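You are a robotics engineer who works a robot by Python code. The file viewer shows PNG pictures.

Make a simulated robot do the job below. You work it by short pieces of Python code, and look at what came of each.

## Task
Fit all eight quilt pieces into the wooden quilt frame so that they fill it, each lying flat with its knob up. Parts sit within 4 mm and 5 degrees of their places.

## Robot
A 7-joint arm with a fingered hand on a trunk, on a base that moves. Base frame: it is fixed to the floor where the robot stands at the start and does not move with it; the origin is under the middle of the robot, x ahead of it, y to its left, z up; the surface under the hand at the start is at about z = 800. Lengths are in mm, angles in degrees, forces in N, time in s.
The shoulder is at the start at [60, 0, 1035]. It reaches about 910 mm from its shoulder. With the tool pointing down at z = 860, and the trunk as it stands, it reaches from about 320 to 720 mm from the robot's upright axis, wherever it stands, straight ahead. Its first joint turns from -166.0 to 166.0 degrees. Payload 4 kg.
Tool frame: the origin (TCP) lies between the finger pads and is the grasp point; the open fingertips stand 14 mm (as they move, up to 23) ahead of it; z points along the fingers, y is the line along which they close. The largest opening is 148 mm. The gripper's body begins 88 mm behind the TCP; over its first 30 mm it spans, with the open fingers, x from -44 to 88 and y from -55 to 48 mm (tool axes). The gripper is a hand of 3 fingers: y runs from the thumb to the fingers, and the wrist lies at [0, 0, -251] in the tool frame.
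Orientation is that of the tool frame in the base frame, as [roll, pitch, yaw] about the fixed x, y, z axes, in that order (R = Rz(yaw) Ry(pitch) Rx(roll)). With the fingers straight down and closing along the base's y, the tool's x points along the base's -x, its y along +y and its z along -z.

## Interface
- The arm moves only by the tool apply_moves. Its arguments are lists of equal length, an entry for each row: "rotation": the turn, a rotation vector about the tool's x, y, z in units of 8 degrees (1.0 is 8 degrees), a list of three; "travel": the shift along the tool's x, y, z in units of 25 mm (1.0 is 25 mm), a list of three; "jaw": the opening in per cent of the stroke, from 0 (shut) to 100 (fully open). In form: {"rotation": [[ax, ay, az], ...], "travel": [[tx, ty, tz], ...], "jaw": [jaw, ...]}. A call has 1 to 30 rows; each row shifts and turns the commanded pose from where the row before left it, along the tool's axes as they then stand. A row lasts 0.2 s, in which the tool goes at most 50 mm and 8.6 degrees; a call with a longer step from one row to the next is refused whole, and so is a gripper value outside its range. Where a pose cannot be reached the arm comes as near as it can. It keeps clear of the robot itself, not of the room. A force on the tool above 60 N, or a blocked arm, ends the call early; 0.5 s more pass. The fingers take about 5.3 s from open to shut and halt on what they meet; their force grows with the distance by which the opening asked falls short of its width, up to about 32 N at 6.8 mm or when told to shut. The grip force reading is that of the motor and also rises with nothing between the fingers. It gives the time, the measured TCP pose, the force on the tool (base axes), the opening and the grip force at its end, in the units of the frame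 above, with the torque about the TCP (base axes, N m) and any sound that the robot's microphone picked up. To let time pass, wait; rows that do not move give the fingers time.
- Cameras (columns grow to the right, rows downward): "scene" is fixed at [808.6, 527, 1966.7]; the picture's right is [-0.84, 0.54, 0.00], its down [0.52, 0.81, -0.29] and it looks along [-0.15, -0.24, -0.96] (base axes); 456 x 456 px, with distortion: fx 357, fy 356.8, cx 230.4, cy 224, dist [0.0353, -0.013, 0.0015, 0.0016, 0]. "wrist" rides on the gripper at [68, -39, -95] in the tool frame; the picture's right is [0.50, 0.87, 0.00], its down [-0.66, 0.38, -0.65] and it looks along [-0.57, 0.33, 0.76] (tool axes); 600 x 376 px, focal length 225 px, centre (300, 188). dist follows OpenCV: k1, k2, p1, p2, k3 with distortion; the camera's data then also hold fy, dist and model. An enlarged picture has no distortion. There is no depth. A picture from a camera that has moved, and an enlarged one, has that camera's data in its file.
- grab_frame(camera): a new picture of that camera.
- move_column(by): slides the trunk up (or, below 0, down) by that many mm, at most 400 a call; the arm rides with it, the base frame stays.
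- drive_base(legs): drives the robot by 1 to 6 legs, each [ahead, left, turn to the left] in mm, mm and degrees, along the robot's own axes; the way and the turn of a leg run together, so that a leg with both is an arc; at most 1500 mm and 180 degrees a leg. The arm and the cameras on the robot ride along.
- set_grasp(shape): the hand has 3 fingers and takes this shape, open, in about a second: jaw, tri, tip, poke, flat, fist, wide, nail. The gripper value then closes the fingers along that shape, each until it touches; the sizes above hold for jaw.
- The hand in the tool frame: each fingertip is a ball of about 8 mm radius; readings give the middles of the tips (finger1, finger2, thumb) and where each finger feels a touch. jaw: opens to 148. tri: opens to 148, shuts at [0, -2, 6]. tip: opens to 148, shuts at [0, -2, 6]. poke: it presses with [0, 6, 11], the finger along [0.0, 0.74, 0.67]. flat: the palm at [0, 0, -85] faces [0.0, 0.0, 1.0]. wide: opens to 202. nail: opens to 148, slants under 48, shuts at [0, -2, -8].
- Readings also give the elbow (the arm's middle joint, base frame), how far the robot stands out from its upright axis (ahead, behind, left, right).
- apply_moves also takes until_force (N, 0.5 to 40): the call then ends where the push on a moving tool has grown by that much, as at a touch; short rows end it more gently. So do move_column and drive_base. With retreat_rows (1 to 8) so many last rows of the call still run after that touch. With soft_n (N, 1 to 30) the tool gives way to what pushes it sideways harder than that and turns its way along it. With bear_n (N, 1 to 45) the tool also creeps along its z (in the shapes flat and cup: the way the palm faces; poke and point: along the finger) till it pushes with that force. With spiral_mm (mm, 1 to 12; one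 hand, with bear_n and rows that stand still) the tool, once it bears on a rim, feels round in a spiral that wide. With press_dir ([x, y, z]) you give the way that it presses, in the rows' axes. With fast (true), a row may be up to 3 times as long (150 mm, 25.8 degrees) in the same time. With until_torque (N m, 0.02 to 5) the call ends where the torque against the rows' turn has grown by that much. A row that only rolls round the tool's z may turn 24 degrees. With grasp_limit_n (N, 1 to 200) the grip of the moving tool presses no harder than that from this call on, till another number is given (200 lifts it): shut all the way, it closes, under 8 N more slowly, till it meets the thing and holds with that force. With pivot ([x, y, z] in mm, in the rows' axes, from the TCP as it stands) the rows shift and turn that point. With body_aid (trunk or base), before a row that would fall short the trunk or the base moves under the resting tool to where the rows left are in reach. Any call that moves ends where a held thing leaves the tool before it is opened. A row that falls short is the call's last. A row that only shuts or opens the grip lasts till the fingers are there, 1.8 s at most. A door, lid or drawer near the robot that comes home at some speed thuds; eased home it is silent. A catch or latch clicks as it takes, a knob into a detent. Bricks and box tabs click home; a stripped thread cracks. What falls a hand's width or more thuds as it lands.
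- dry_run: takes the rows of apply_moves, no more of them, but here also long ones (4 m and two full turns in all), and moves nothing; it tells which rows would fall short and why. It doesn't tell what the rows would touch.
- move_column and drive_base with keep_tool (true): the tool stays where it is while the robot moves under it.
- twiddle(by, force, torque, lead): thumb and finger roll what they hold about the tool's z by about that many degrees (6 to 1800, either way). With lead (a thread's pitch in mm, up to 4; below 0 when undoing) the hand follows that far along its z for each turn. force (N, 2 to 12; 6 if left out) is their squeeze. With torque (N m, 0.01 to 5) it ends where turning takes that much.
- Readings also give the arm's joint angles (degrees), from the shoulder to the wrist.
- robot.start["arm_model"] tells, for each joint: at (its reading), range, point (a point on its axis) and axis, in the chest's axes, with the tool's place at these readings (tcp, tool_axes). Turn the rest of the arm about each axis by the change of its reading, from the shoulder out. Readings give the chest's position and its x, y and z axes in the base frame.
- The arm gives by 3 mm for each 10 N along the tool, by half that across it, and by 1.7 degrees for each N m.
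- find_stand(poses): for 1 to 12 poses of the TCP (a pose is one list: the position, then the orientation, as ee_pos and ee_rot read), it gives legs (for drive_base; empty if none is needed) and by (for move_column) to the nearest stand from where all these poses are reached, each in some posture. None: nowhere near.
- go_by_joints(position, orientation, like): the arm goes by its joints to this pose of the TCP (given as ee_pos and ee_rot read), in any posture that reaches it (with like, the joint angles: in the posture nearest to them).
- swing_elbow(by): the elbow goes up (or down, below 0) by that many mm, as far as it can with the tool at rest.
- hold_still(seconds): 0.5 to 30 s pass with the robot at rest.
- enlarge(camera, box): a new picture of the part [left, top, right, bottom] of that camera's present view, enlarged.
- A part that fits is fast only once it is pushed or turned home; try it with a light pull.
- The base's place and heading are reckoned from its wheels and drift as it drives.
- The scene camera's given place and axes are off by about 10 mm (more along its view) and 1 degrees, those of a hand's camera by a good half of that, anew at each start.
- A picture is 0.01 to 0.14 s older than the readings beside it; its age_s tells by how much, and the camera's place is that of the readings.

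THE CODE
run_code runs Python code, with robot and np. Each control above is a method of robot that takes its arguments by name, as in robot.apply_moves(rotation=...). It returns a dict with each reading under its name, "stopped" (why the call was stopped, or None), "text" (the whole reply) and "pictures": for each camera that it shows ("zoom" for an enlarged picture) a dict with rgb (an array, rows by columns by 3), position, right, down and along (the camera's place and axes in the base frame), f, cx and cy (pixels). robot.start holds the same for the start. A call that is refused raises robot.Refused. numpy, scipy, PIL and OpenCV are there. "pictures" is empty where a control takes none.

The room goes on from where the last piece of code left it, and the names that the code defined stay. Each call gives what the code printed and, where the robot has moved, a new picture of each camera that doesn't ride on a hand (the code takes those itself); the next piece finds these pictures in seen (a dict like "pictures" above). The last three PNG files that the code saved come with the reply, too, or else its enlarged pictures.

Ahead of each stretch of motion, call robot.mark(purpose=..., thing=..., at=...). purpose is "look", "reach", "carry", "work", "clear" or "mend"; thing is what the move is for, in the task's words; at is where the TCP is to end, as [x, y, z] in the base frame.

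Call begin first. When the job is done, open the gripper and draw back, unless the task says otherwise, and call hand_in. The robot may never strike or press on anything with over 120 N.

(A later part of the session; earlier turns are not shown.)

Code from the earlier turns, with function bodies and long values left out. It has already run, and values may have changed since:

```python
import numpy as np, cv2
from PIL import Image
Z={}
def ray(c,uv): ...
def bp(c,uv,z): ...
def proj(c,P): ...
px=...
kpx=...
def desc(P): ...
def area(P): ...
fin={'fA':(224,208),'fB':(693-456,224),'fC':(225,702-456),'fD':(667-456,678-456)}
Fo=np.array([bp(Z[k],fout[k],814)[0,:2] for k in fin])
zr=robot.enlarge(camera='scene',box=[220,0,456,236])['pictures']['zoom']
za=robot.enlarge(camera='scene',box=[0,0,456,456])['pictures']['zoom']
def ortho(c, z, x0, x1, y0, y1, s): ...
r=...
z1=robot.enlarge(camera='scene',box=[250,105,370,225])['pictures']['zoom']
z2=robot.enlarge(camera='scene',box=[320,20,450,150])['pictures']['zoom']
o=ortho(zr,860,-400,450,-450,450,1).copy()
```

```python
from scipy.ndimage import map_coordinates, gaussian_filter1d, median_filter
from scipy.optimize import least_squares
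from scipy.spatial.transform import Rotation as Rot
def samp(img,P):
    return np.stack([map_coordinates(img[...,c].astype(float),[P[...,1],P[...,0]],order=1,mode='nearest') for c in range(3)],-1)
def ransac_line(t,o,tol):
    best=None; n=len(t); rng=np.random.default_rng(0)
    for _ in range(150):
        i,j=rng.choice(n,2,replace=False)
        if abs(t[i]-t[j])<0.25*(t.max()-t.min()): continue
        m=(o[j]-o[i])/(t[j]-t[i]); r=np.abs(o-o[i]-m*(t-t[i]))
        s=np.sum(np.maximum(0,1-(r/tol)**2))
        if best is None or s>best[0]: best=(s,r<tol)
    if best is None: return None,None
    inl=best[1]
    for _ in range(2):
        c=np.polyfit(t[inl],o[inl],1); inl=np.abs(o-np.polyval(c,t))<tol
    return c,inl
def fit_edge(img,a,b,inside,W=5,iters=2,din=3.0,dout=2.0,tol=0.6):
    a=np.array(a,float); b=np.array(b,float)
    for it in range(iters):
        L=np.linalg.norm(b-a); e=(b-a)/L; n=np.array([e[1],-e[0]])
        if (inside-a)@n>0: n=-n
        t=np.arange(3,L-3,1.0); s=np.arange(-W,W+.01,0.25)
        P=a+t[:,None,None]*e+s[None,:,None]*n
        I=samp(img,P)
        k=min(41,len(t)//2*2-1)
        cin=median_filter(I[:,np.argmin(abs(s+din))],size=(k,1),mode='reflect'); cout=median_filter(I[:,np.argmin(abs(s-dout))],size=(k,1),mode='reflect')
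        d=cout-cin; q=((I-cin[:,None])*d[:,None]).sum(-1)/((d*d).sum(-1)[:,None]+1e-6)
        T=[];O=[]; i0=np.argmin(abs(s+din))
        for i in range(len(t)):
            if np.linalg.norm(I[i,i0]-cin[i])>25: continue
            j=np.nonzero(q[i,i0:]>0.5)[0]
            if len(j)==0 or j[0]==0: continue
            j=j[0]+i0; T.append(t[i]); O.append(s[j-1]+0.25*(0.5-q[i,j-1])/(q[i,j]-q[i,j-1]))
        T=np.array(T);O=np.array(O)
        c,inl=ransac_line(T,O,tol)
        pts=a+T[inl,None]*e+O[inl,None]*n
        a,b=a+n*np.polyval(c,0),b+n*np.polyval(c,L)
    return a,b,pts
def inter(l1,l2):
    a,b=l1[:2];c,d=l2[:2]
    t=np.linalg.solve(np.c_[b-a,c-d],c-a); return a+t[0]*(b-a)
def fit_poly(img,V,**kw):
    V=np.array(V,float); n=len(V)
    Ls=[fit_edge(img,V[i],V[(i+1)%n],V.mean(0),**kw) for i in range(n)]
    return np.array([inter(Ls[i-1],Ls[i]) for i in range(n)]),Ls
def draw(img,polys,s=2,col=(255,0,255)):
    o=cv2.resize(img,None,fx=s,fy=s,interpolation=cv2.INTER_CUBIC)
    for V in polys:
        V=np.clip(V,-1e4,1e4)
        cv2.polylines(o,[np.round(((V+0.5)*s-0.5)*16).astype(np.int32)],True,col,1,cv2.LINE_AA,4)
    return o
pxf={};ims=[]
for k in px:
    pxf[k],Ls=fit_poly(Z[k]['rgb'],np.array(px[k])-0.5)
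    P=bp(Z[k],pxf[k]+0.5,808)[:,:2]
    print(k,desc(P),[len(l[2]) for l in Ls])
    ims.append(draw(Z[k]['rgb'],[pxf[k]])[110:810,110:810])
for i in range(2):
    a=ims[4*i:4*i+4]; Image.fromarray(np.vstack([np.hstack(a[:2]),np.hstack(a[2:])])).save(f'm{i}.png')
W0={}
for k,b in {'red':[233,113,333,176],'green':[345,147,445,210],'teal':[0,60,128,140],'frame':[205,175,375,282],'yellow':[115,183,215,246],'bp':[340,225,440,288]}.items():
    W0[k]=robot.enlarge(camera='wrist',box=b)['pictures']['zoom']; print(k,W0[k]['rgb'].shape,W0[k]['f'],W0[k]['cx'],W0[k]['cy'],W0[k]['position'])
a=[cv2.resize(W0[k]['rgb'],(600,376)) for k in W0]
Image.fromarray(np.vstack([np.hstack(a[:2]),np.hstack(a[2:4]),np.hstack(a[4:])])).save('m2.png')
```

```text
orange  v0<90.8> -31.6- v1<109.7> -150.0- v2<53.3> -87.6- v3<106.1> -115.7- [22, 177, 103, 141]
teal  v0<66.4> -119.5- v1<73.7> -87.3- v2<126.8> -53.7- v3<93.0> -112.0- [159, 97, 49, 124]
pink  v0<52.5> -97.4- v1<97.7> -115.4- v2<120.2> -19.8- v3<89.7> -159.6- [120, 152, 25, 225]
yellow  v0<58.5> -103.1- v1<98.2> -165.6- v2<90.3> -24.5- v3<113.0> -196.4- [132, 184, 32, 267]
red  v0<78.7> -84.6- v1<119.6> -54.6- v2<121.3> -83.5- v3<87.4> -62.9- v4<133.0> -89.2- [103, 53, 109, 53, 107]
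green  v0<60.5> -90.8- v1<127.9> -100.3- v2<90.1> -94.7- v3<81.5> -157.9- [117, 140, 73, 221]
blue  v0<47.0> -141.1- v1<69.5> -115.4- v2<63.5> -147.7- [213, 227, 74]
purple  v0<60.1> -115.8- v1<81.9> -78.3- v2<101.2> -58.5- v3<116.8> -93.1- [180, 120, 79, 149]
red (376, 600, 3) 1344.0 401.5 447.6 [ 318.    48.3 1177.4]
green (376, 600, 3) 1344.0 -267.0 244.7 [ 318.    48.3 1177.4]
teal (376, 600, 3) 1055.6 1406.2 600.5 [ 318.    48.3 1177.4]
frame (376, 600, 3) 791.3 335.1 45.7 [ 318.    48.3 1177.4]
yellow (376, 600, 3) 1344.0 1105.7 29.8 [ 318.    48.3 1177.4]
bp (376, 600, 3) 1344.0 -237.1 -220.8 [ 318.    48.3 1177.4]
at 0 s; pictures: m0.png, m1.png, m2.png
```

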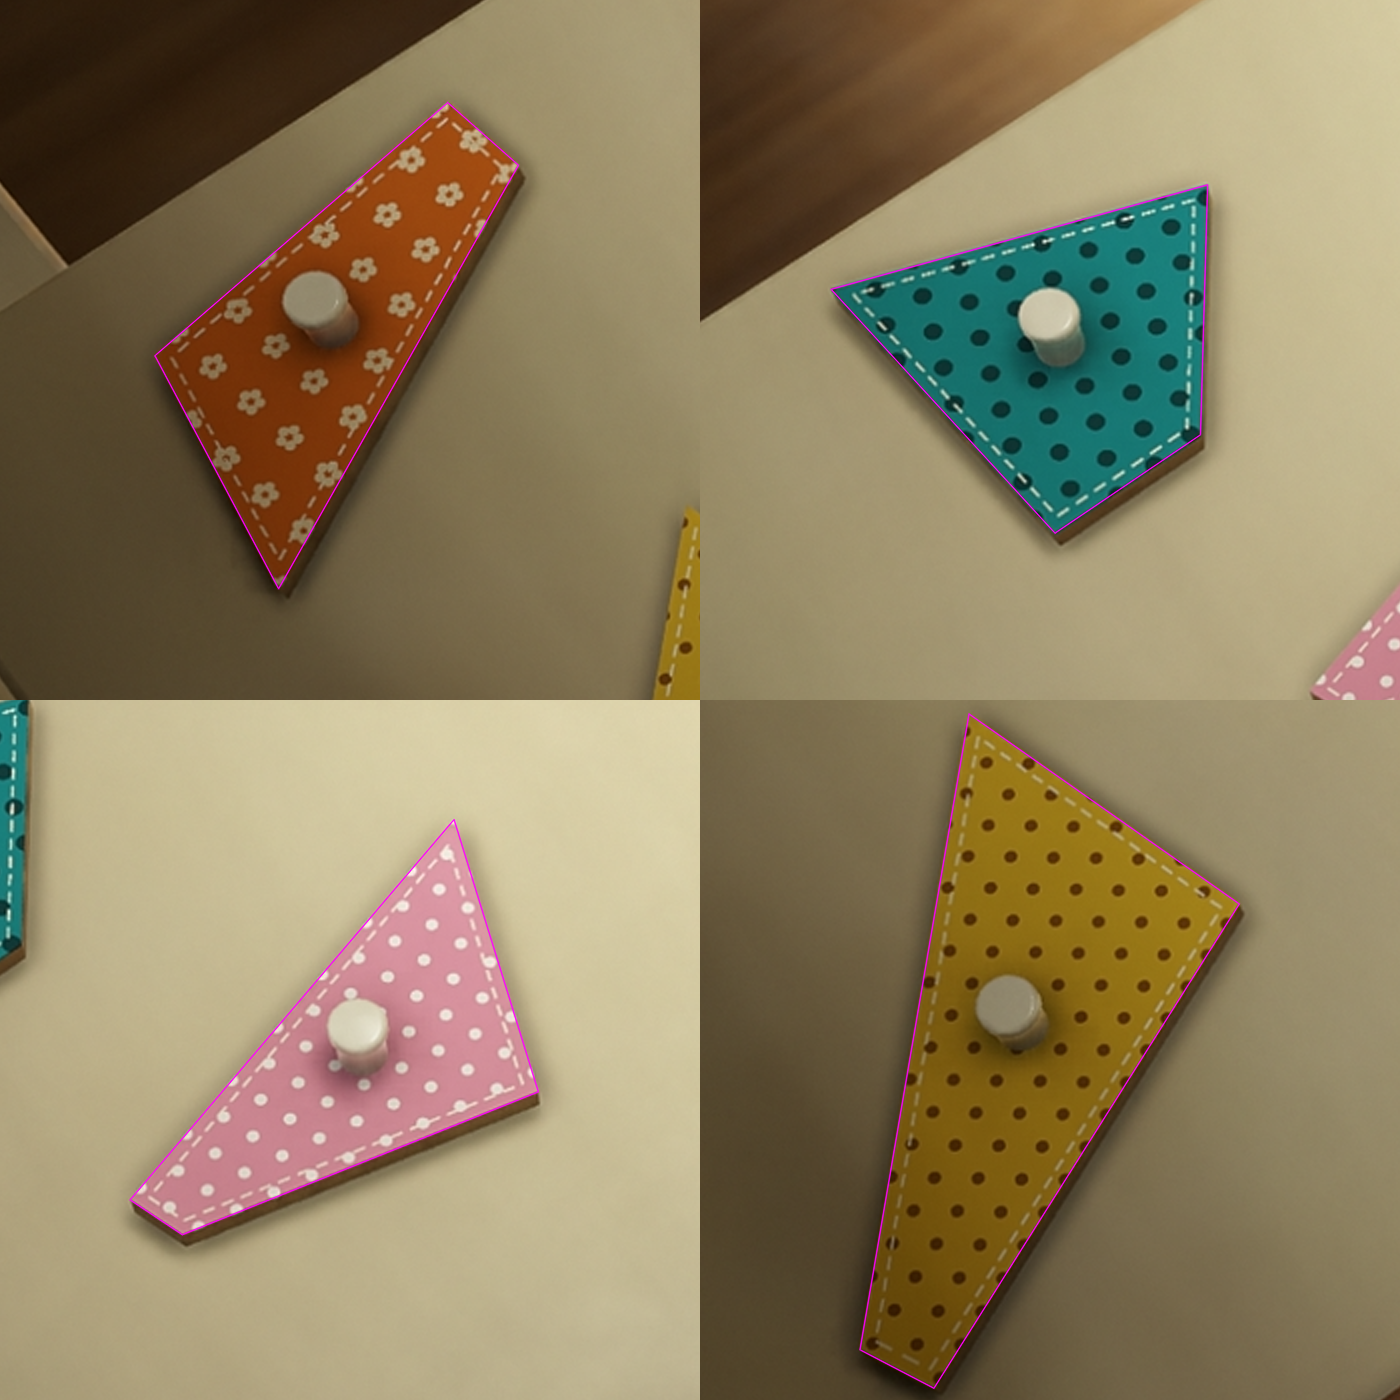

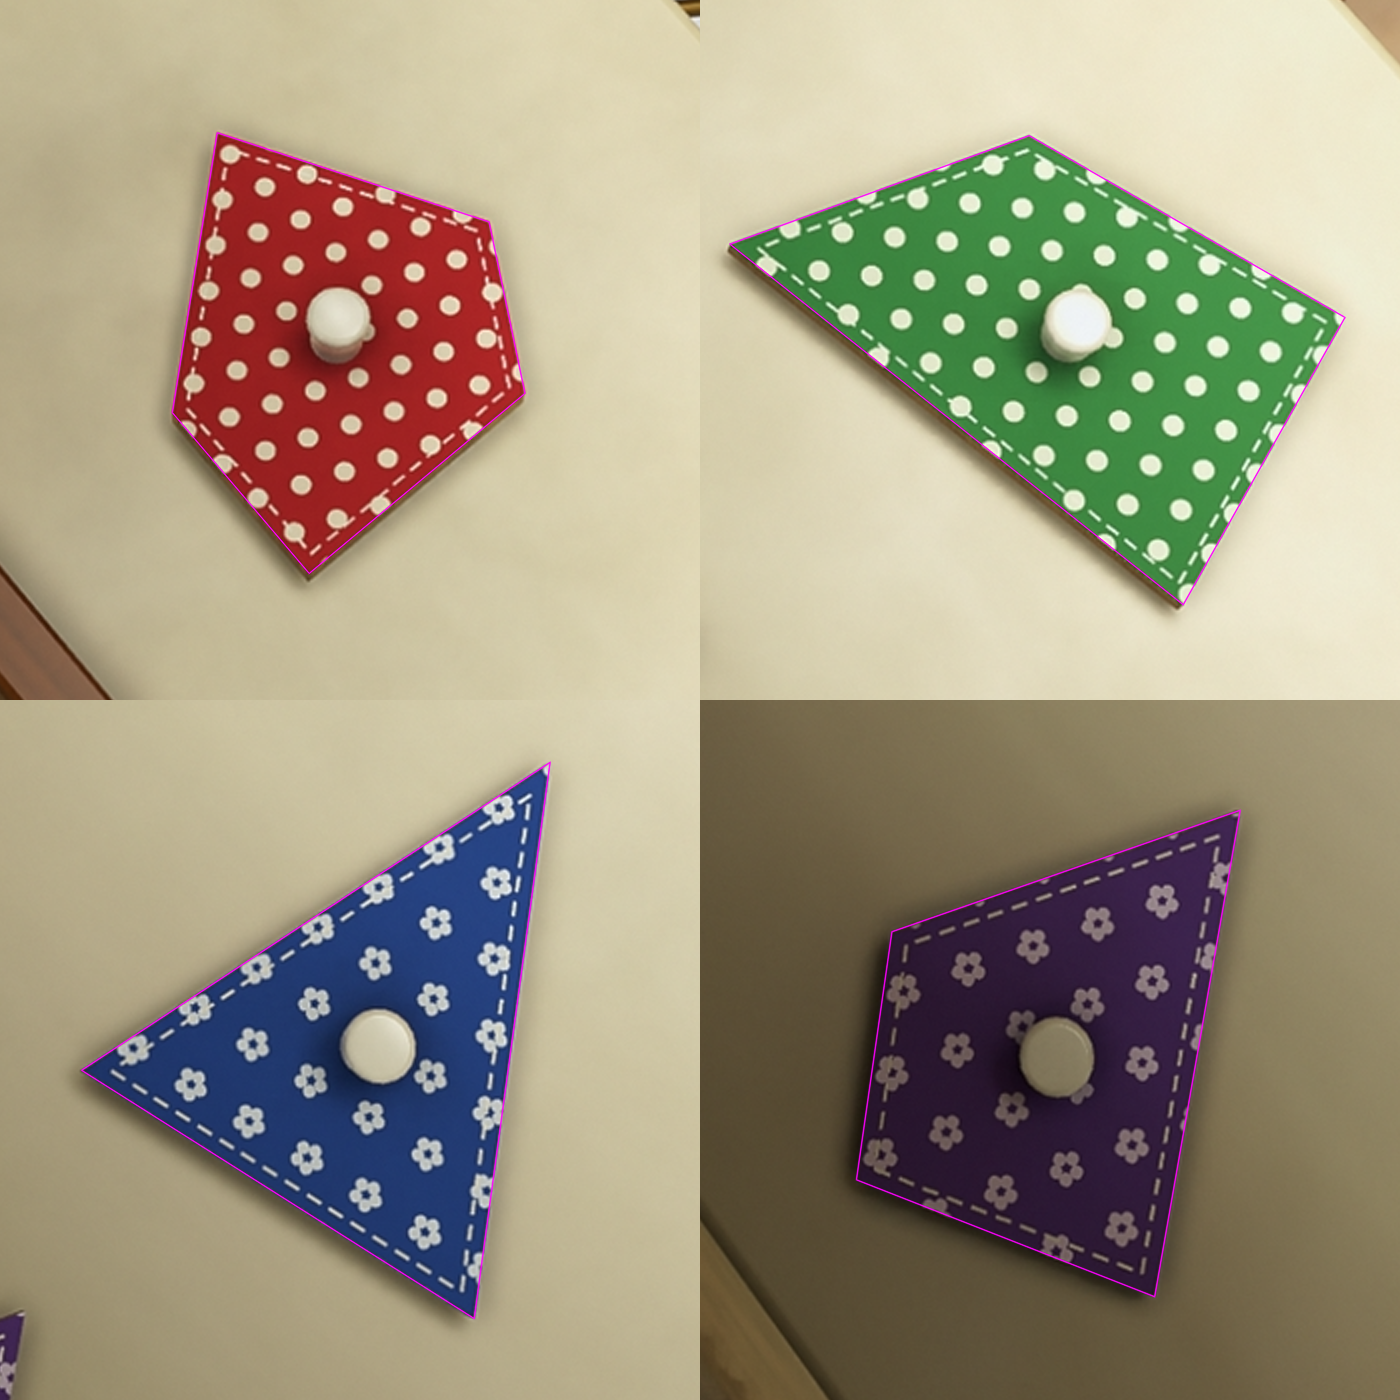

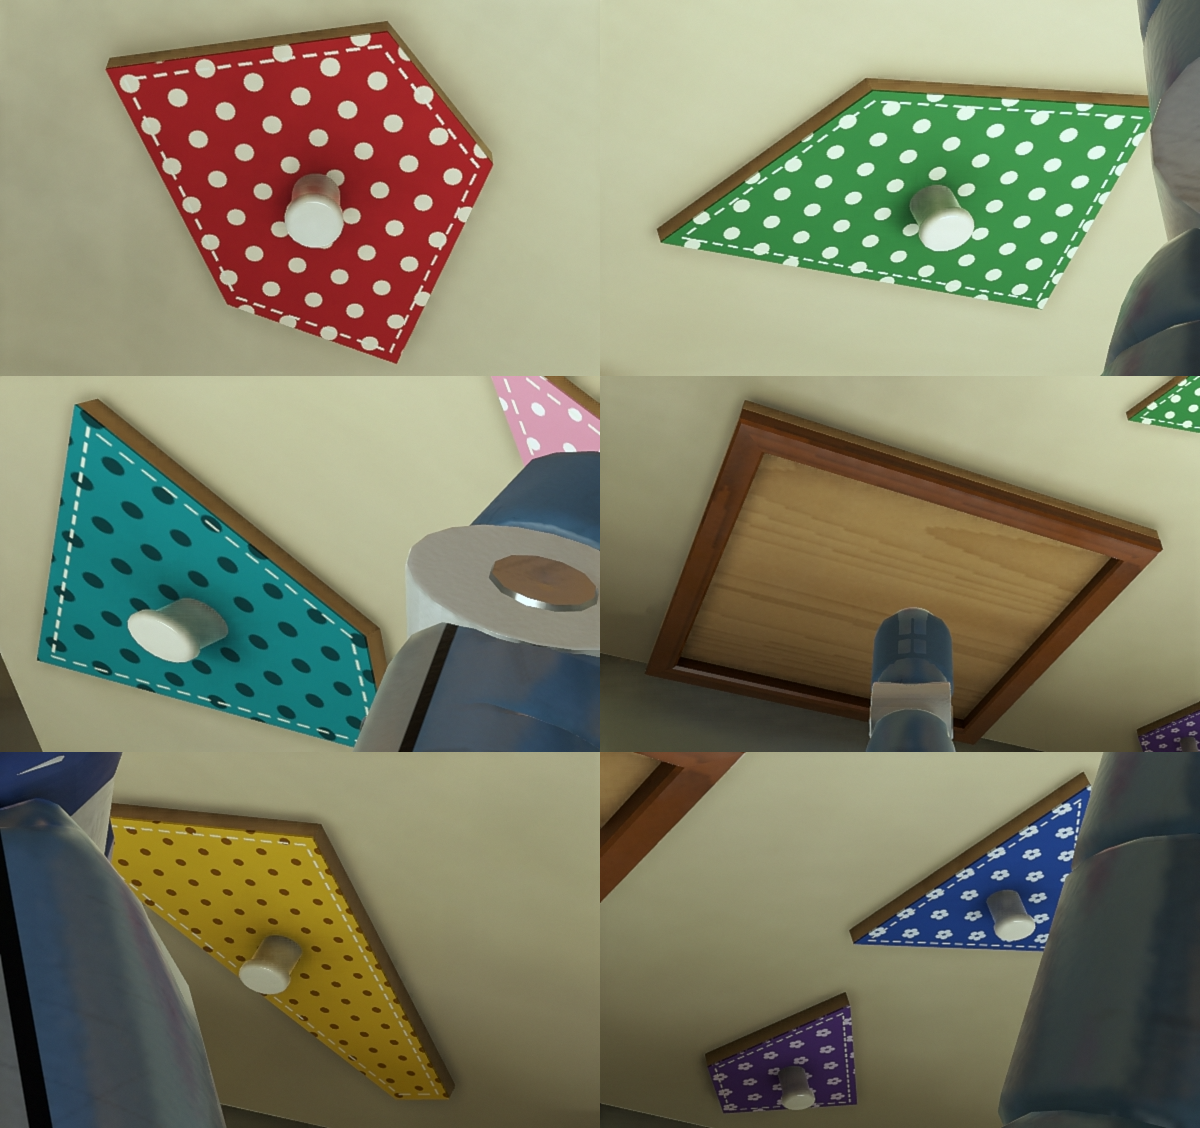

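```python
def centroid(P):
    x,y=P[:,0],P[:,1]; x1,y1=np.roll(x,-1),np.roll(y,-1); c=x*y1-x1*y
    return np.array([((x+x1)*c).sum(),((y+y1)*c).sum()])/(3*c.sum())
def R2(a):
    a=np.radians(a); return np.array([[np.cos(a),-np.sin(a)],[np.sin(a),np.cos(a)]])
names=list(px)
S0={};C0={}
for k in names:
    P=bp(Z[k],pxf[k]+0.5,808)[:,:2]; C0[k]=centroid(P); S0[k]=P-C0[k]
    print(k,C0[k].round(1),(bp(Z[k],kpx[k],830)[0,:2]-C0[k]).round(1))
# lines of the cut: (piece,edge) on side +, on side -
cuts=[([('yellow',0)],[('green',3)]),]
cuts=[([('yellow',0),('red',1)],[('green',3)]),
 ([('green',0),('red',0)],[('pink',0),('purple',1)]),
 ([('pink',1)],[('purple',0)]),
 ([('purple',2),('red',4)],[('blue',2)]),
 ([('blue',0),('red',3)],[('orange',1),('teal',2)]),
 ([('orange',2)],[('teal',1)]),
 ([('teal',3),('red',2)],[('yellow',3)])]
# borders clockwise: +x, -y, -x, +y
bord=[[('yellow',2),('teal',0),('orange',3)],[('orange',0),('blue',1),('purple',3),('pink',2)],[('pink',3),('green',1)],[('green',2),('yellow',1)]]
for a,b in cuts:
    f=lambda l:[round(np.linalg.norm(S0[k][(e+1)%len(S0[k])]-S0[k][e]),1) for k,e in l]
    print(a,f(a),b,f(b))
for l in bord: print(l,f(l),sum(f(l)))
# initial layout by border
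bn=[np.array(v,float) for v in [(1,0),(0,-1),(-1,0),(0,1)]]
L0={}
for n,l in zip(bn,bord):
    e=np.array([n[1],-n[0]]); s=-131.0
    for k,i in l:
        a=S0[k][i]; b=S0[k][(i+1)%len(S0[k])]; Ln=np.linalg.norm(b-a)
        th=np.degrees(np.arctan2(e[1],e[0])-np.arctan2(*(b-a)[::-1]))
        if Ln>60: L0[k]=np.r_[n*131+e*s-R2(th)@a,th]
        s+=Ln+2.5
cols={'orange':(230,120,20),'teal':(20,150,150),'pink':(240,150,180),'yellow':(220,190,30),'red':(200,30,30),'green':(50,160,60),'blue':(30,70,170),'purple':(110,40,130)}
def showlay(S,L,fn,h=133.5):
    im=np.full((900,900,3),255,np.uint8)
    T=lambda P:np.c_[450-3*P[:,1],450-3*P[:,0]]
    cv2.rectangle(im,(int(450-3*h),)*2,(int(450+3*h),)*2,(0,0,0))
    for k in L:
        P=S[k]@R2(L[k][2]).T+L[k][:2]
        cv2.polylines(im,[(T(P)*16).astype(np.int32)],True,cols[k],2,cv2.LINE_AA,4)
        for i,q in enumerate(T(0.8*P+0.2*L[k][:2])): cv2.putText(im,str(i),tuple(int(v) for v in q),0,0.5,cols[k])
    Image.fromarray(im).save(fn)
showlay(S0,L0,'a.png')
```

```text
orange [ 877. -228.] [-0.1  4.3]
teal [ 671.2 -237.3] [0.5 3.1]
pink [582.2 -98.6] [1.5 3.3]
yellow [849.8 -24. ] [-0.4  2.7]
red [525.1 150. ] [1.4 1.7]
green [478.6 404.5] [0.9 0.4]
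blue [654.2 616.6] [ 0.9 -0.7]
purple [836.2 643.3] [ 0.  -0.5]
[('yellow', 0), ('red', 1)] [np.float64(103.1), np.float64(54.6)] [('green', 3)] [np.float64(157.9)]
[('green', 0), ('red', 0)] [np.float64(90.8), np.float64(84.6)] [('pink', 0), ('purple', 1)] [np.float64(97.4), np.float64(78.3)]
[('pink', 1)] [np.float64(115.4)] [('purple', 0)] [np.float64(115.8)]
[('purple', 2), ('red', 4)] [np.float64(58.5), np.float64(89.2)] [('blue', 2)] [np.float64(147.7)]
[('blue', 0), ('red', 3)] [np.float64(141.1), np.float64(62.9)] [('orange', 1), ('teal', 2)] [np.float64(150.0), np.float64(53.7)]
[('orange', 2)] [np.float64(87.6)] [('teal', 1)] [np.float64(87.3)]
[('teal', 3), ('red', 2)] [np.float64(112.0), np.float64(83.5)] [('yellow', 3)] [np.float64(196.4)]
[('yellow', 2), ('teal', 0), ('orange', 3)] [np.float64(24.5), np.float64(119.5), np.float64(115.7)] 259.7
[('orange', 0), ('blue', 1), ('purple', 3), ('pink', 2)] [np.float64(31.6), np.float64(115.4), np.float64(93.1), np.float64(19.8)] 259.9
[('pink', 3), ('green', 1)] [np.float64(159.6), np.float64(100.3)] 259.9
[('green', 2), ('yellow', 1)] [np.float64(94.7), np.float64(165.6)] 260.3
at 0 s; pictures: a.png
```

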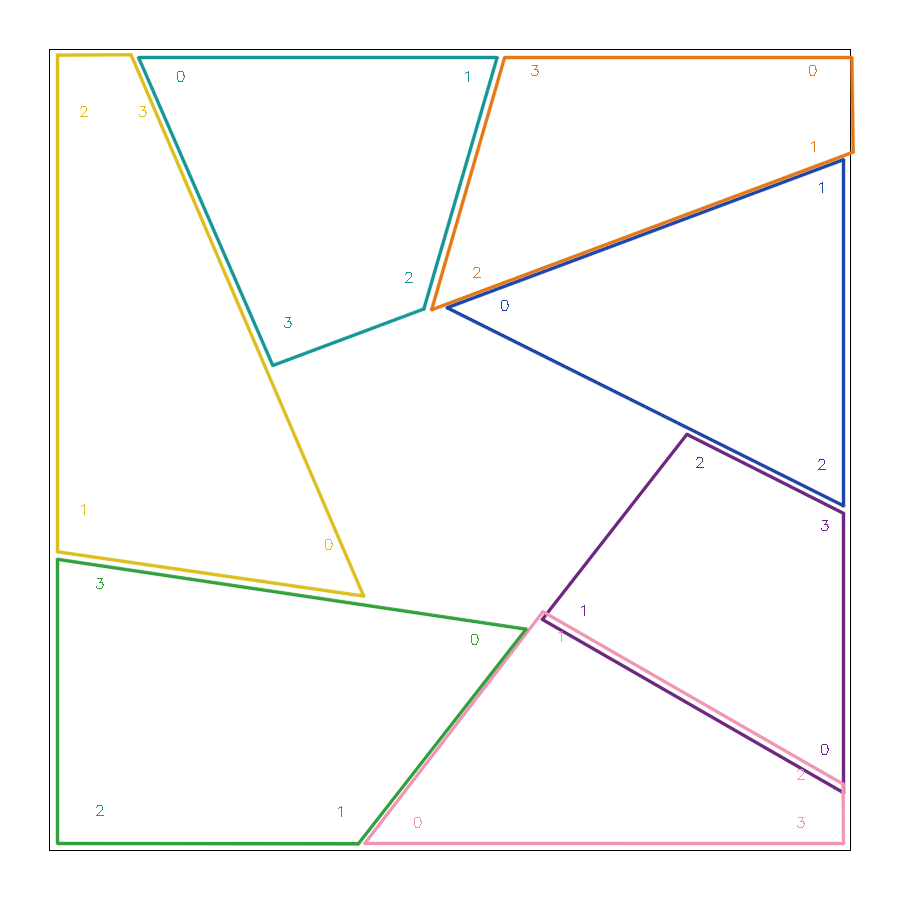

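```python
# red initial
def kab(A,B):
    a=A-A.mean(0);b=B-B.mean(0); th=np.degrees(np.arctan2((a[:,0]*b[:,1]-a[:,1]*b[:,0]).sum(),(a*b).sum()))
    return np.r_[B.mean(0)-R2(th)@A.mean(0),th]
def place(S,p): return S@R2(p[2]).T+p[:2]
g=lambda k,i:place(S0[k],L0[k])[i]
L0['red']=kab(S0['red'],np.array([g('purple',2),g('green',0),g('yellow',0),g('teal',3),g('blue',0)]))
eline={}
lin0=[]
for j,(a,b) in enumerate(cuts):
    for ke in a+b: eline[ke]=j
    k,i=b[0]; P=place(S0[k],L0[k]); e=P[(i+1)%len(P)]-P[i]; th=np.arctan2(e[0],-e[1])
    lin0.append([th,P[i]@np.array([np.cos(th),np.sin(th)])])
for j,l in enumerate(bord):
    for ke in l: eline[ke]=7+j
def tiles(lin,h=130.):
    Ls=[(np.array([np.cos(t),np.sin(t)]),d) for t,d in np.reshape(lin,(7,2))]+[(n,h) for n in bn]
    T={}
    for k in names:
        n=len(S0[k]); V=[]
        for i in range(n):
            l1=Ls[eline[(k,(i-1)%n)]]; l2=Ls[eline[(k,i)]]
            V.append(np.linalg.solve(np.array([l1[0],l2[0]]),[l1[1],l2[1]]))
        T[k]=np.array(V)
    return T
def camadj(c,d):
    R=np.c_[c['right'],c['down'],c['along']]; U,_,Vt=np.linalg.svd(R); R=U@Vt
    R2_=R@Rot.from_rotvec(np.radians(d[3:6])).as_matrix()
    o=dict(c); o['position']=c['position']+R@d[:3]; o['right'],o['down'],o['along']=R2_.T; return o
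SE={k:fit_poly(Z[k]['rgb'],pxf[k])[1] for k in names}
def edge_res(uvA,uvB,pts):
    e=uvB-uvA; n=np.array([-e[1],e[0]])/np.linalg.norm(e); return (pts-uvA)@n
def two(l):
    a,b,p=l; e=(b-a)/np.linalg.norm(b-a); t=(p-a)@e
    return np.array([a+e*(t.mean()-t.std()),a+e*(t.mean()+t.std())])+0.5
def res(x):
    T=tiles(x[:14]); r=[]
    for j,k in enumerate(names):
        c=camadj(Z[k],np.r_[0,0,0,x[14:16],0])
        P=place(T[k]-centroid(T[k]),x[18+3*j:21+3*j]); uv=proj(c,np.c_[P,np.full(len(P),x[16])])
        for i,l in enumerate(SE[k]):
            r+=list((edge_res(uv[i],uv[(i+1)%len(uv)],two(l))-x[17])*min(1,np.sqrt(len(l[2])/80)))
    return np.array(r)
x0=np.r_[np.ravel(lin0),0,0,808,0,np.ravel([np.r_[C0[k],-L0[k][2]] for k in names])]
s=least_squares(res,x0,loss='soft_l1',f_scale=0.2); print(s.x[14:18],np.std(s.fun),np.abs(s.fun).max())
lin=s.x[:14].copy(); T=tiles(lin); NOM={k:centroid(T[k]) for k in names}; SH={k:T[k]-NOM[k] for k in names}
P0={k:s.x[18+3*j:21+3*j].copy() for j,k in enumerate(names)}
for k in names: print(k,NOM[k].round(1),P0[k].round(1),desc(SH[k]))
for zf in (814,816,818,820):
    F=np.array([bp(camadj(Z[k],np.r_[0,0,0,s.x[14:16],0]),fin[k],zf-808+s.x[16])[0,:2] for k in fin]); print(zf,desc(F))
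```

```text
[4.34201096e-01 4.30369528e-01 8.19857625e+02 5.48730039e-01] 0.04033193718952948 0.10265693945497145
orange [ 98.6 -56.8] [ 863.1 -224.1  -75.5]  v0<90.0> -31.9- v1<110.4> -150.0- v2<53.0> -87.9- v3<106.5> -115.5-
teal [89.1 43.2] [ 659.  -234.3  255.4]  v0<66.8> -119.6- v1<73.5> -87.9- v2<127.0> -53.9- v3<92.7> -112.1-
pink [-103.2  -50.8] [ 570.8  -96.7 -248.5]  v0<52.2> -98.1- v1<98.0> -115.2- v2<119.9> -20.1- v3<90.0> -160.0-
yellow [26.6 94.3] [836.6 -21.7  29.7]  v0<58.5> -102.9- v1<98.4> -165.0- v2<90.0> -24.8- v3<113.2> -195.7-
red [-3.5 -4.6] [514.6 150.3 -14.7]  v0<78.7> -84.7- v1<119.5> -54.7- v2<121.5> -83.6- v3<87.3> -63.0- v4<133.0> -89.4-
green [-84.7  67.1] [469.1 403.2  25.4]  v0<60.5> -91.3- v1<127.8> -100.0- v2<90.0> -95.0- v3<81.6> -157.6-
blue [ 43.3 -86. ] [644.1 613.3 115.4]  v0<47.0> -140.9- v1<69.6> -115.2- v2<63.5> -147.6-
purple [-47.  -91.1] [824.5 639.2 345.1]  v0<60.1> -115.2- v1<82.0> -77.9- v2<101.3> -58.3- v3<116.5> -92.8-
814  v0<89.9> -265.3- v1<90.1> -264.9- v2<90.2> -265.3- v3<89.8> -266.1-
816  v0<89.9> -264.9- v1<90.1> -264.4- v2<90.2> -264.9- v3<89.8> -265.7-
818  v0<89.9> -264.4- v1<90.1> -264.0- v2<90.2> -264.4- v3<89.8> -265.2-
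820  v0<89.9> -263.9- v1<90.1> -263.5- v2<90.2> -263.9- v3<89.8> -264.7-
at 0 s; pictures: none, as the robot has not moved
```

```python
st=robot.start
def pose(r): return np.array(r['ee_pos'],float),Rot.from_euler('xyz',r['ee_rot'],degrees=True).as_matrix()
RD=np.diag([-1.,1,-1])
def Rz(a): return Rot.from_euler('z',a,degrees=True).as_matrix()
def Rdown(yaw): return Rz(yaw)@RD
def rows_from(p,R,seq):
    rot=[];tr=[]
    for q,Q in seq:
        tr.append((R.T@(np.array(q)-p)/25).tolist()); rot.append((np.degrees(Rot.from_matrix(R.T@Q).as_rotvec())/8).tolist()); p=np.array(q,float);R=Q
    return rot,tr
def dry(seq,jaw=30):
    rot,tr=rows_from(*pose(st),seq); return robot.dry_run(rotation=rot,travel=tr,jaw=[jaw]*len(rot))
r=dry([([400,3,900],Rdown(90)),([400,3,720],Rdown(90))]+[([x,3,720],Rdown(90)) for x in range(380,190,-10)]); print(r)
r=dry([([600,3,820],Rdown(0))]+[([x,3,820],Rdown(0)) for x in range(690,750,5)]); print(r['text'])
```

```text
{'stopped': None, 'text': 'would fall short: row 11, 12, 13, 14, 15, 16, 17, 18, 19, 20, 21 (row 11: joint 4 at its end (1 is at the shoulder); short by 11.0 mm and 0.0 degrees; the last pose is in reach with the trunk moved by -300.0 mm; with body_aid the robot looks for a place from which the rows are in reach)\nfingertips at the last pose, as now bent (base frame): [[159.0, -67.0, 715.0], [159.0, 75.0, 715.0], [282.0, 3.0, 715.0]]', 'would fall short': 'row 11, 12, 13, 14, 15, 16, 17, 18, 19, 20, 21 (row 11: joint 4 at its end (1 is at the shoulder); short by 11.0 mm and 0.0 degrees; the last pose is in reach with the trunk moved by -300.0 mm; with body_aid the robot looks for a place from which the rows are in reach)', 'fingertips at the last pose, as now bent (base frame)': [[159.0, -67.0, 715.0], [159.0, 75.0, 715.0],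 [282.0, 3.0, 715.0]], 'pictures': {}}
would fall short: row 10, 11, 12, 13 (row 10: the arm is stretched; short by 6.0 mm and 0.0 degrees; no clear posture reaches the last pose from here; it does with the base 100.0 mm ahead and 0.0 to the left; it does with the tool turned by [21.0, -21.0, 0.0] degrees about the base axes; with body_aid the robot looks for a place from which the rows are in reach)
fingertips at the last pose, as now bent (base frame): [[674.0, 44.0, 815.0], [816.0, 44.0, 815.0], [745.0, -79.0, 815.0]]
at 0 s; pictures: scene
```

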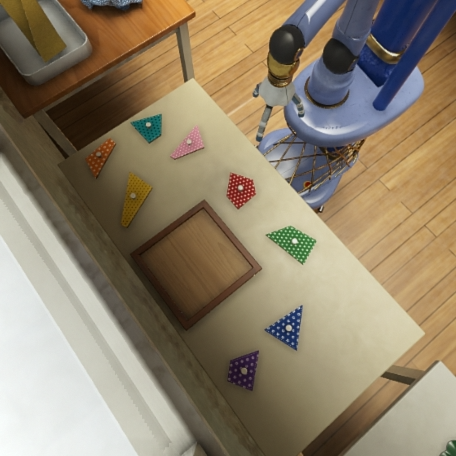

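```python
def Ry(a): return Rot.from_euler('y',a,degrees=True).as_matrix()
for zz in (900,860,830,800,770,740,700,660,620,550):
    Q=Ry(60)@Rdown(0)
    xs=list(range(320,60,-10))
    r=dry([([400,3,950],Ry(30)@Rdown(0)),([340,3,zz],Q)]+[([x,3,zz],Q) for x in xs],jaw=100); print(zz,r['text'].split('\n')[0][:25],'...',r['text'].split('(',1)[1][:130])
```

```text
900 would fall short: row 19, ... row 19: the arm would meet the robot's body; short by 10.0 mm and 0.0 degrees; the last pose is in reach with the trunk moved by -
860 would fall short: row 16, ... row 16: the arm would meet the robot's body; short by 9.0 mm and 0.0 degrees; the last pose is in reach with the trunk moved by -3
830 would fall short: row 16, ... row 16: the arm would meet the robot's body; short by 9.0 mm and 0.0 degrees; the last pose is in reach with the trunk moved by -3
800 would fall short: row 12, ... row 12: the arm would meet the robot's body; short by 5.0 mm and 0.0 degrees; the last pose is in reach with the trunk moved by -4
770 would fall short: row 12, ... row 12: the arm would meet the robot's body; short by 5.0 mm and 0.0 degrees; the last pose is in reach with the trunk moved by -4
740 would fall short: row 12, ... row 12: the arm would meet the robot's body; short by 5.0 mm and 0.0 degrees; the last pose is in reach with the trunk moved by 10
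700 would fall short: row 19, ... row 19: the arm would meet the robot's body; short by 13.0 mm and 0.0 degrees; the last pose is in reach with the trunk moved by 1
660 would fall short: row 22, ... row 22: the arm would meet the robot's body; short by 5.0 mm and 0.0 degrees; the last pose is in reach with the trunk moved by 50
620 every row is in reach ... base frame): [[28.0, 45.0, 679.0], [99.0, 45.0, 556.0], [64.0, -78.0, 617.0]]
550 every row is in reach ... base frame): [[28.0, 45.0, 609.0], [100.0, 45.0, 486.0], [64.0, -78.0, 547.0]]
at 0 s; pictures: scene
```

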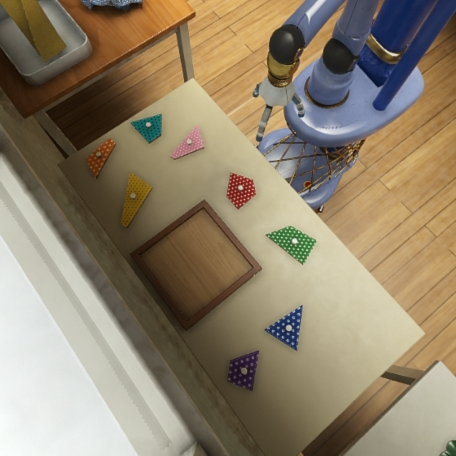

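```python
import re
def probe(zz,Q,y=3):
    xs=list(range(290,10,-10))
    r=dry([([400,y,950],Ry(-60)@Q),([330,y,zz],Q)]+[([x,y,zz],Q) for x in xs],jaw=100)
    m=re.search(r'\(row (\d+): ([^;]*); short by ([\d.]+)',r['text'])
    if not m: return 'free'
    return (([400,330]+xs)[int(m[1])-1]+float(m[3]),m[2][:40])
for zz in range(940,560,-20):
    print(zz,probe(zz,Ry(90)@Rdown(90)),probe(zz,Ry(80)@Rdown(0)))
```

```text
940 (352.0, 'joint 6, 7 at its end (1 is at the shoul') (336.0, 'joint 6 at its end (1 is at the shoulder')
920 (352.0, 'joint 6, 7 at its end (1 is at the shoul') (186.0, "the arm would meet the robot's body")
900 (350.0, 'joint 6, 7 at its end (1 is at the shoul') (186.0, "the arm would meet the robot's body")
880 (348.0, 'joint 6, 7 at its end (1 is at the shoul') (190.0, "the arm would meet the robot's body")
860 (344.0, 'joint 6, 7 at its end (1 is at the shoul') (199.0, "the arm would meet the robot's body")
840 (343.0, 'joint 6, 7 at its end (1 is at the shoul') (199.0, "the arm would meet the robot's body")
820 (342.0, 'joint 6, 7 at its end (1 is at the shoul') (199.0, "the arm would meet the robot's body")
800 (340.0, 'joint 6, 7 at its end (1 is at the shoul') (210.0, "the arm would meet the robot's body")
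780 (338.0, 'joint 6, 7 at its end (1 is at the shoul') (210.0, "the arm would meet the robot's body")
760 (339.0, 'joint 6, 7 at its end (1 is at the shoul') (211.0, "the arm would meet the robot's body")
740 (340.0, 'joint 6, 7 at its end (1 is at the shoul') (211.0, "the arm would meet the robot's body")
720 (341.0, 'joint 6, 7 at its end (1 is at the shoul') (210.0, "the arm would meet the robot's body")
700 (342.0, 'joint 6, 7 at its end (1 is at the shoul') (97.0, "the arm would meet the robot's body")
680 (349.0, 'joint 6, 7 at its end (1 is at the shoul') (89.0, "the arm would meet the robot's body")
660 (351.0, 'joint 6, 7 at its end (1 is at the shoul') free
640 (358.0, 'joint 6, 7 at its end (1 is at the shoul') free
620 (366.0, 'joint 6, 7 at its end (1 is at the shoul') free
600 (375.0, 'joint 6, 7 at its end (1 is at the shoul') free
580 (383.0, 'joint 6, 7 at its end (1 is at the shoul') (334.0, 'joint 6 at its end (1 is at the shoulder')
at 0 s; pictures: scene
```

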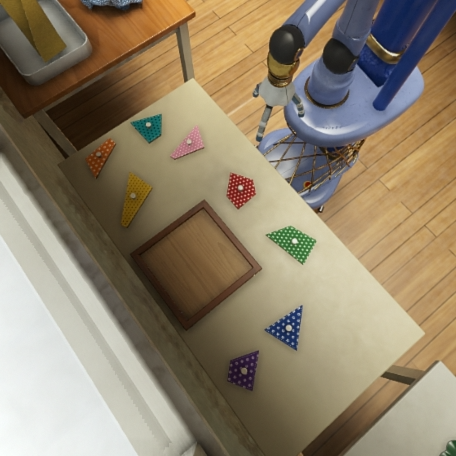

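```python
robot.mark(purpose='reach',thing='orange quilt piece',at=[865,-225,825])
st=robot.move_column(by=110); print(st['text'])
zr2=robot.enlarge(camera='scene',box=[220,0,456,236])['pictures']['zoom']
z1b=robot.enlarge(camera='scene',box=[250,105,370,225])['pictures']['zoom']
Image.fromarray(z1b['rgb']).resize((912,912),Image.LANCZOS).save('a.png')
def gridortho(c,z,x0,x1,y0,y1):
    o=ortho(c,z,x0,x1,y0,y1,1).copy()
    for x in range(x0,x1,50):
        cv2.line(o,(0,(x1-x)),(y1-y0,(x1-x)),(0,0,0),1); cv2.putText(o,str(x),(0,(x1-x)),0,0.4,(255,0,0))
    for y in range(y0,y1,50):
        cv2.line(o,((y1-y),0),((y1-y),x1-x0),(0,0,0),1); cv2.putText(o,str(y),((y1-y),12),0,0.4,(255,0,0))
    return o
Image.fromarray(gridortho(zr2,860,-400,450,-450,450)).save('c.png')
w=robot.grab_frame(camera='wrist')['pictures']['wrist']; Image.fromarray(w['rgb']).save('w.png'); print({k:v for k,v in w.items() if k!='rgb'})
```

```text
time_s: 1.9
ee_pos: [385.3, 87.1, 1192.2]
ee_rot: [-179.9, 0.0, 180.0]
wrist_force: [0.2, 0.2, -0.3]
ft_torque: [-0.03, -0.01, -0.01]
opening: 147.9
gripper_force: 0.0
shape: jaw
fingertips: [[70.5, 41.2, 5.6], [-71.7, 41.4, 6.0], [-0.3, -82.5, 6.5]]
joint angles: [-11.2, -3.7, 3.6, 107.2, 0.2, 76.5, -75.2]
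elbow: [73.3, 4.6, 1482.9]
trunk travel left (down, up): [-580.0, 10.0]
robot x, y, heading: [-0.7, 2.7, 0.0]
stands out: [469.0, 285.0, 329.0, 261.0]
chest position: [1.4, -1.0, 1145.1]
chest axes: [[1.0, 0.0, 0.0], [0.0, 1.0, -0.0001], [0.0, 0.0001, 1.0]]
{'position': array([ 318.6,   47.6, 1286.4]), 'right': array([-4.988e-01,  8.667e-01, -1.000e-04]), 'down': array([0.6561, 0.3777, 0.6532]), 'along': array([ 0.5662,  0.3258, -0.7571]), 'f': 225.2, 'cx': 300.0, 'cy': 188.0, 'age_s': 0.066}
at 2 s; pictures: scene, a.png, c.png, w.png
```

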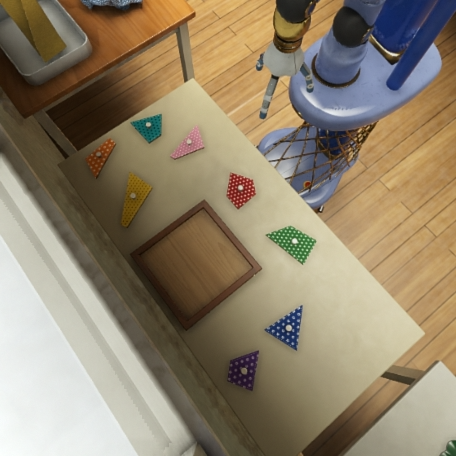

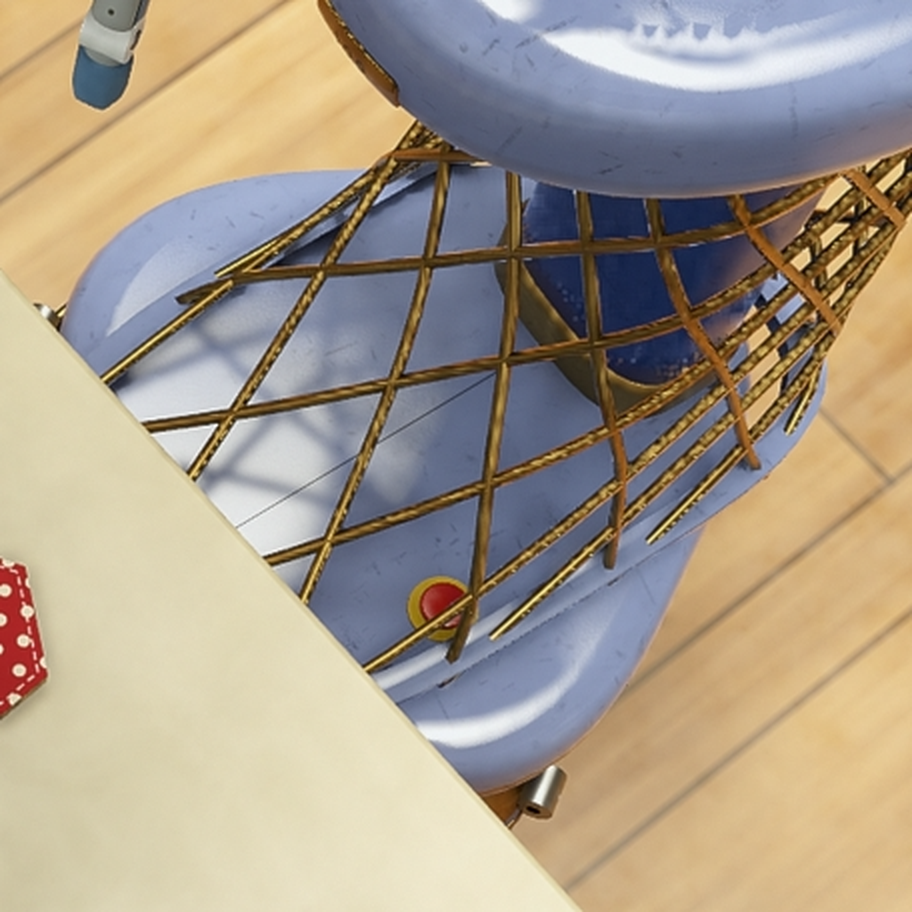

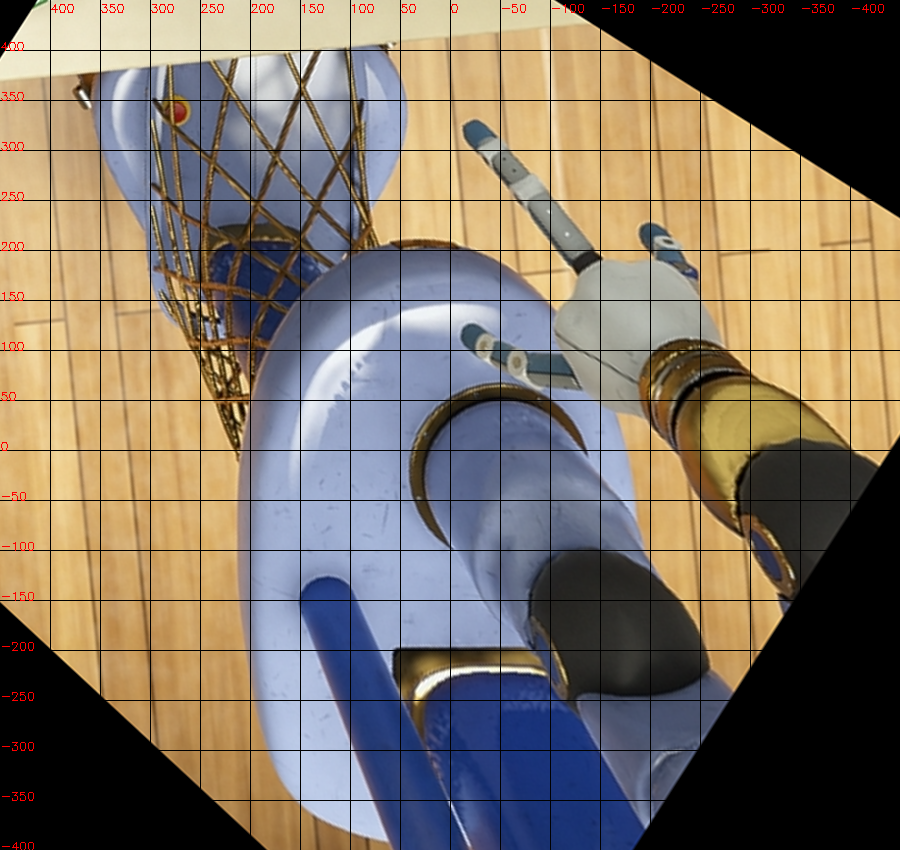

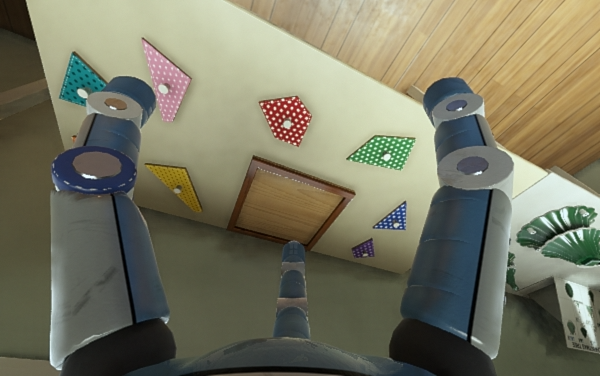

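```python
pairs=[((318,287),(323,270)),((413,287),(428,262)),((388,395),(393,383)),((494,381),(504,361)),((580,373),(594,343)),((660,355),(690,313)),((230,422),(232,412)),((482,495),(487,483)),((352,235),(398,104)),((283,136),(320,0))]
for a,b in pairs:
    d1=ray(z1,np.array(a)/2)[0]; d2=ray(z1b,np.array(b)/2)[0]
    k=(np.linalg.norm(d2[:2])/d2[2])/(np.linalg.norm(d1[:2])/d1[2])
    zs=np.arange(250,900.); dz=110*np.clip((zs-250)/500,0,1); e=np.abs((1966.7-zs)/(1966.7-zs-dz)-k); i=e.argmin()
    print(a,round(k,4),bp(z1b,np.array(b)/2,zs[i]+dz[i]).round())
def wcam(st=None):
    return robot.grab_frame(camera='wrist')['pictures']['wrist']
def zoom_on(camname,c,P3,margin=8):
    uv=proj(c,P3); Wd,Ht=(600,376) if camname=='wrist' else (456,456)
    l,t=np.maximum(uv.min(0)-margin,0); r,b=np.minimum(uv.max(0)+margin,[Wd,Ht])
    s=min(1,max((r-l)/Wd,(b-t)/Ht,1/6)); w_,h_=Wd*s,Ht*s
    l=np.clip((l+r)/2-w_/2,0,Wd-w_); t=np.clip((t+b)/2-h_/2,0,Ht-h_)
    return robot.enlarge(camera=camname,box=[int(round(l)),int(round(t)),int(round(l+w_)),int(round(t+h_))])['pictures']['zoom']
def P3(V,z): return np.c_[V,np.full(len(V),z)]
W1={k:zoom_on('wrist',w,P3(S0[k]+C0[k]-[8,0],808)) for k in names if k!='orange'}
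W1['frame']=zoom_on('wrist',w,P3(Fo-[8,0],816))
a=[W1[k]['rgb'] for k in W1]; print(list(W1))
for i in range(2): Image.fromarray(np.vstack([np.hstack(a[4*i:4*i+2]),np.hstack(a[4*i+2:4*i+4])])).save(f'm{i}.png')
```

```text
(318, 287) 1.0138 [[ 57. -71. 372.]]
(413, 287) 1.0219 [[ 27. -16. 435.]]
(388, 395) 1.0105 [[ 54.  12. 345.]]
(494, 381) 1.0175 [[ 11.  56. 401.]]
(580, 373) 1.0252 [[-13.  94. 460.]]
(660, 355) 1.0377 [[-24. 133. 546.]]
(230, 422) 1.0087 [[149. -33. 329.]]
(482, 495) 1.0108 [[ 46. 105. 348.]]
(352, 235) 1.1061 [[245.  90. 930.]]
(283, 136) 1.1041 [[232.  19. 910.]]
['teal', 'pink', 'yellow', 'red', 'green', 'blue', 'purple', 'frame']
at 2 s; pictures: m0.png, m1.png
```

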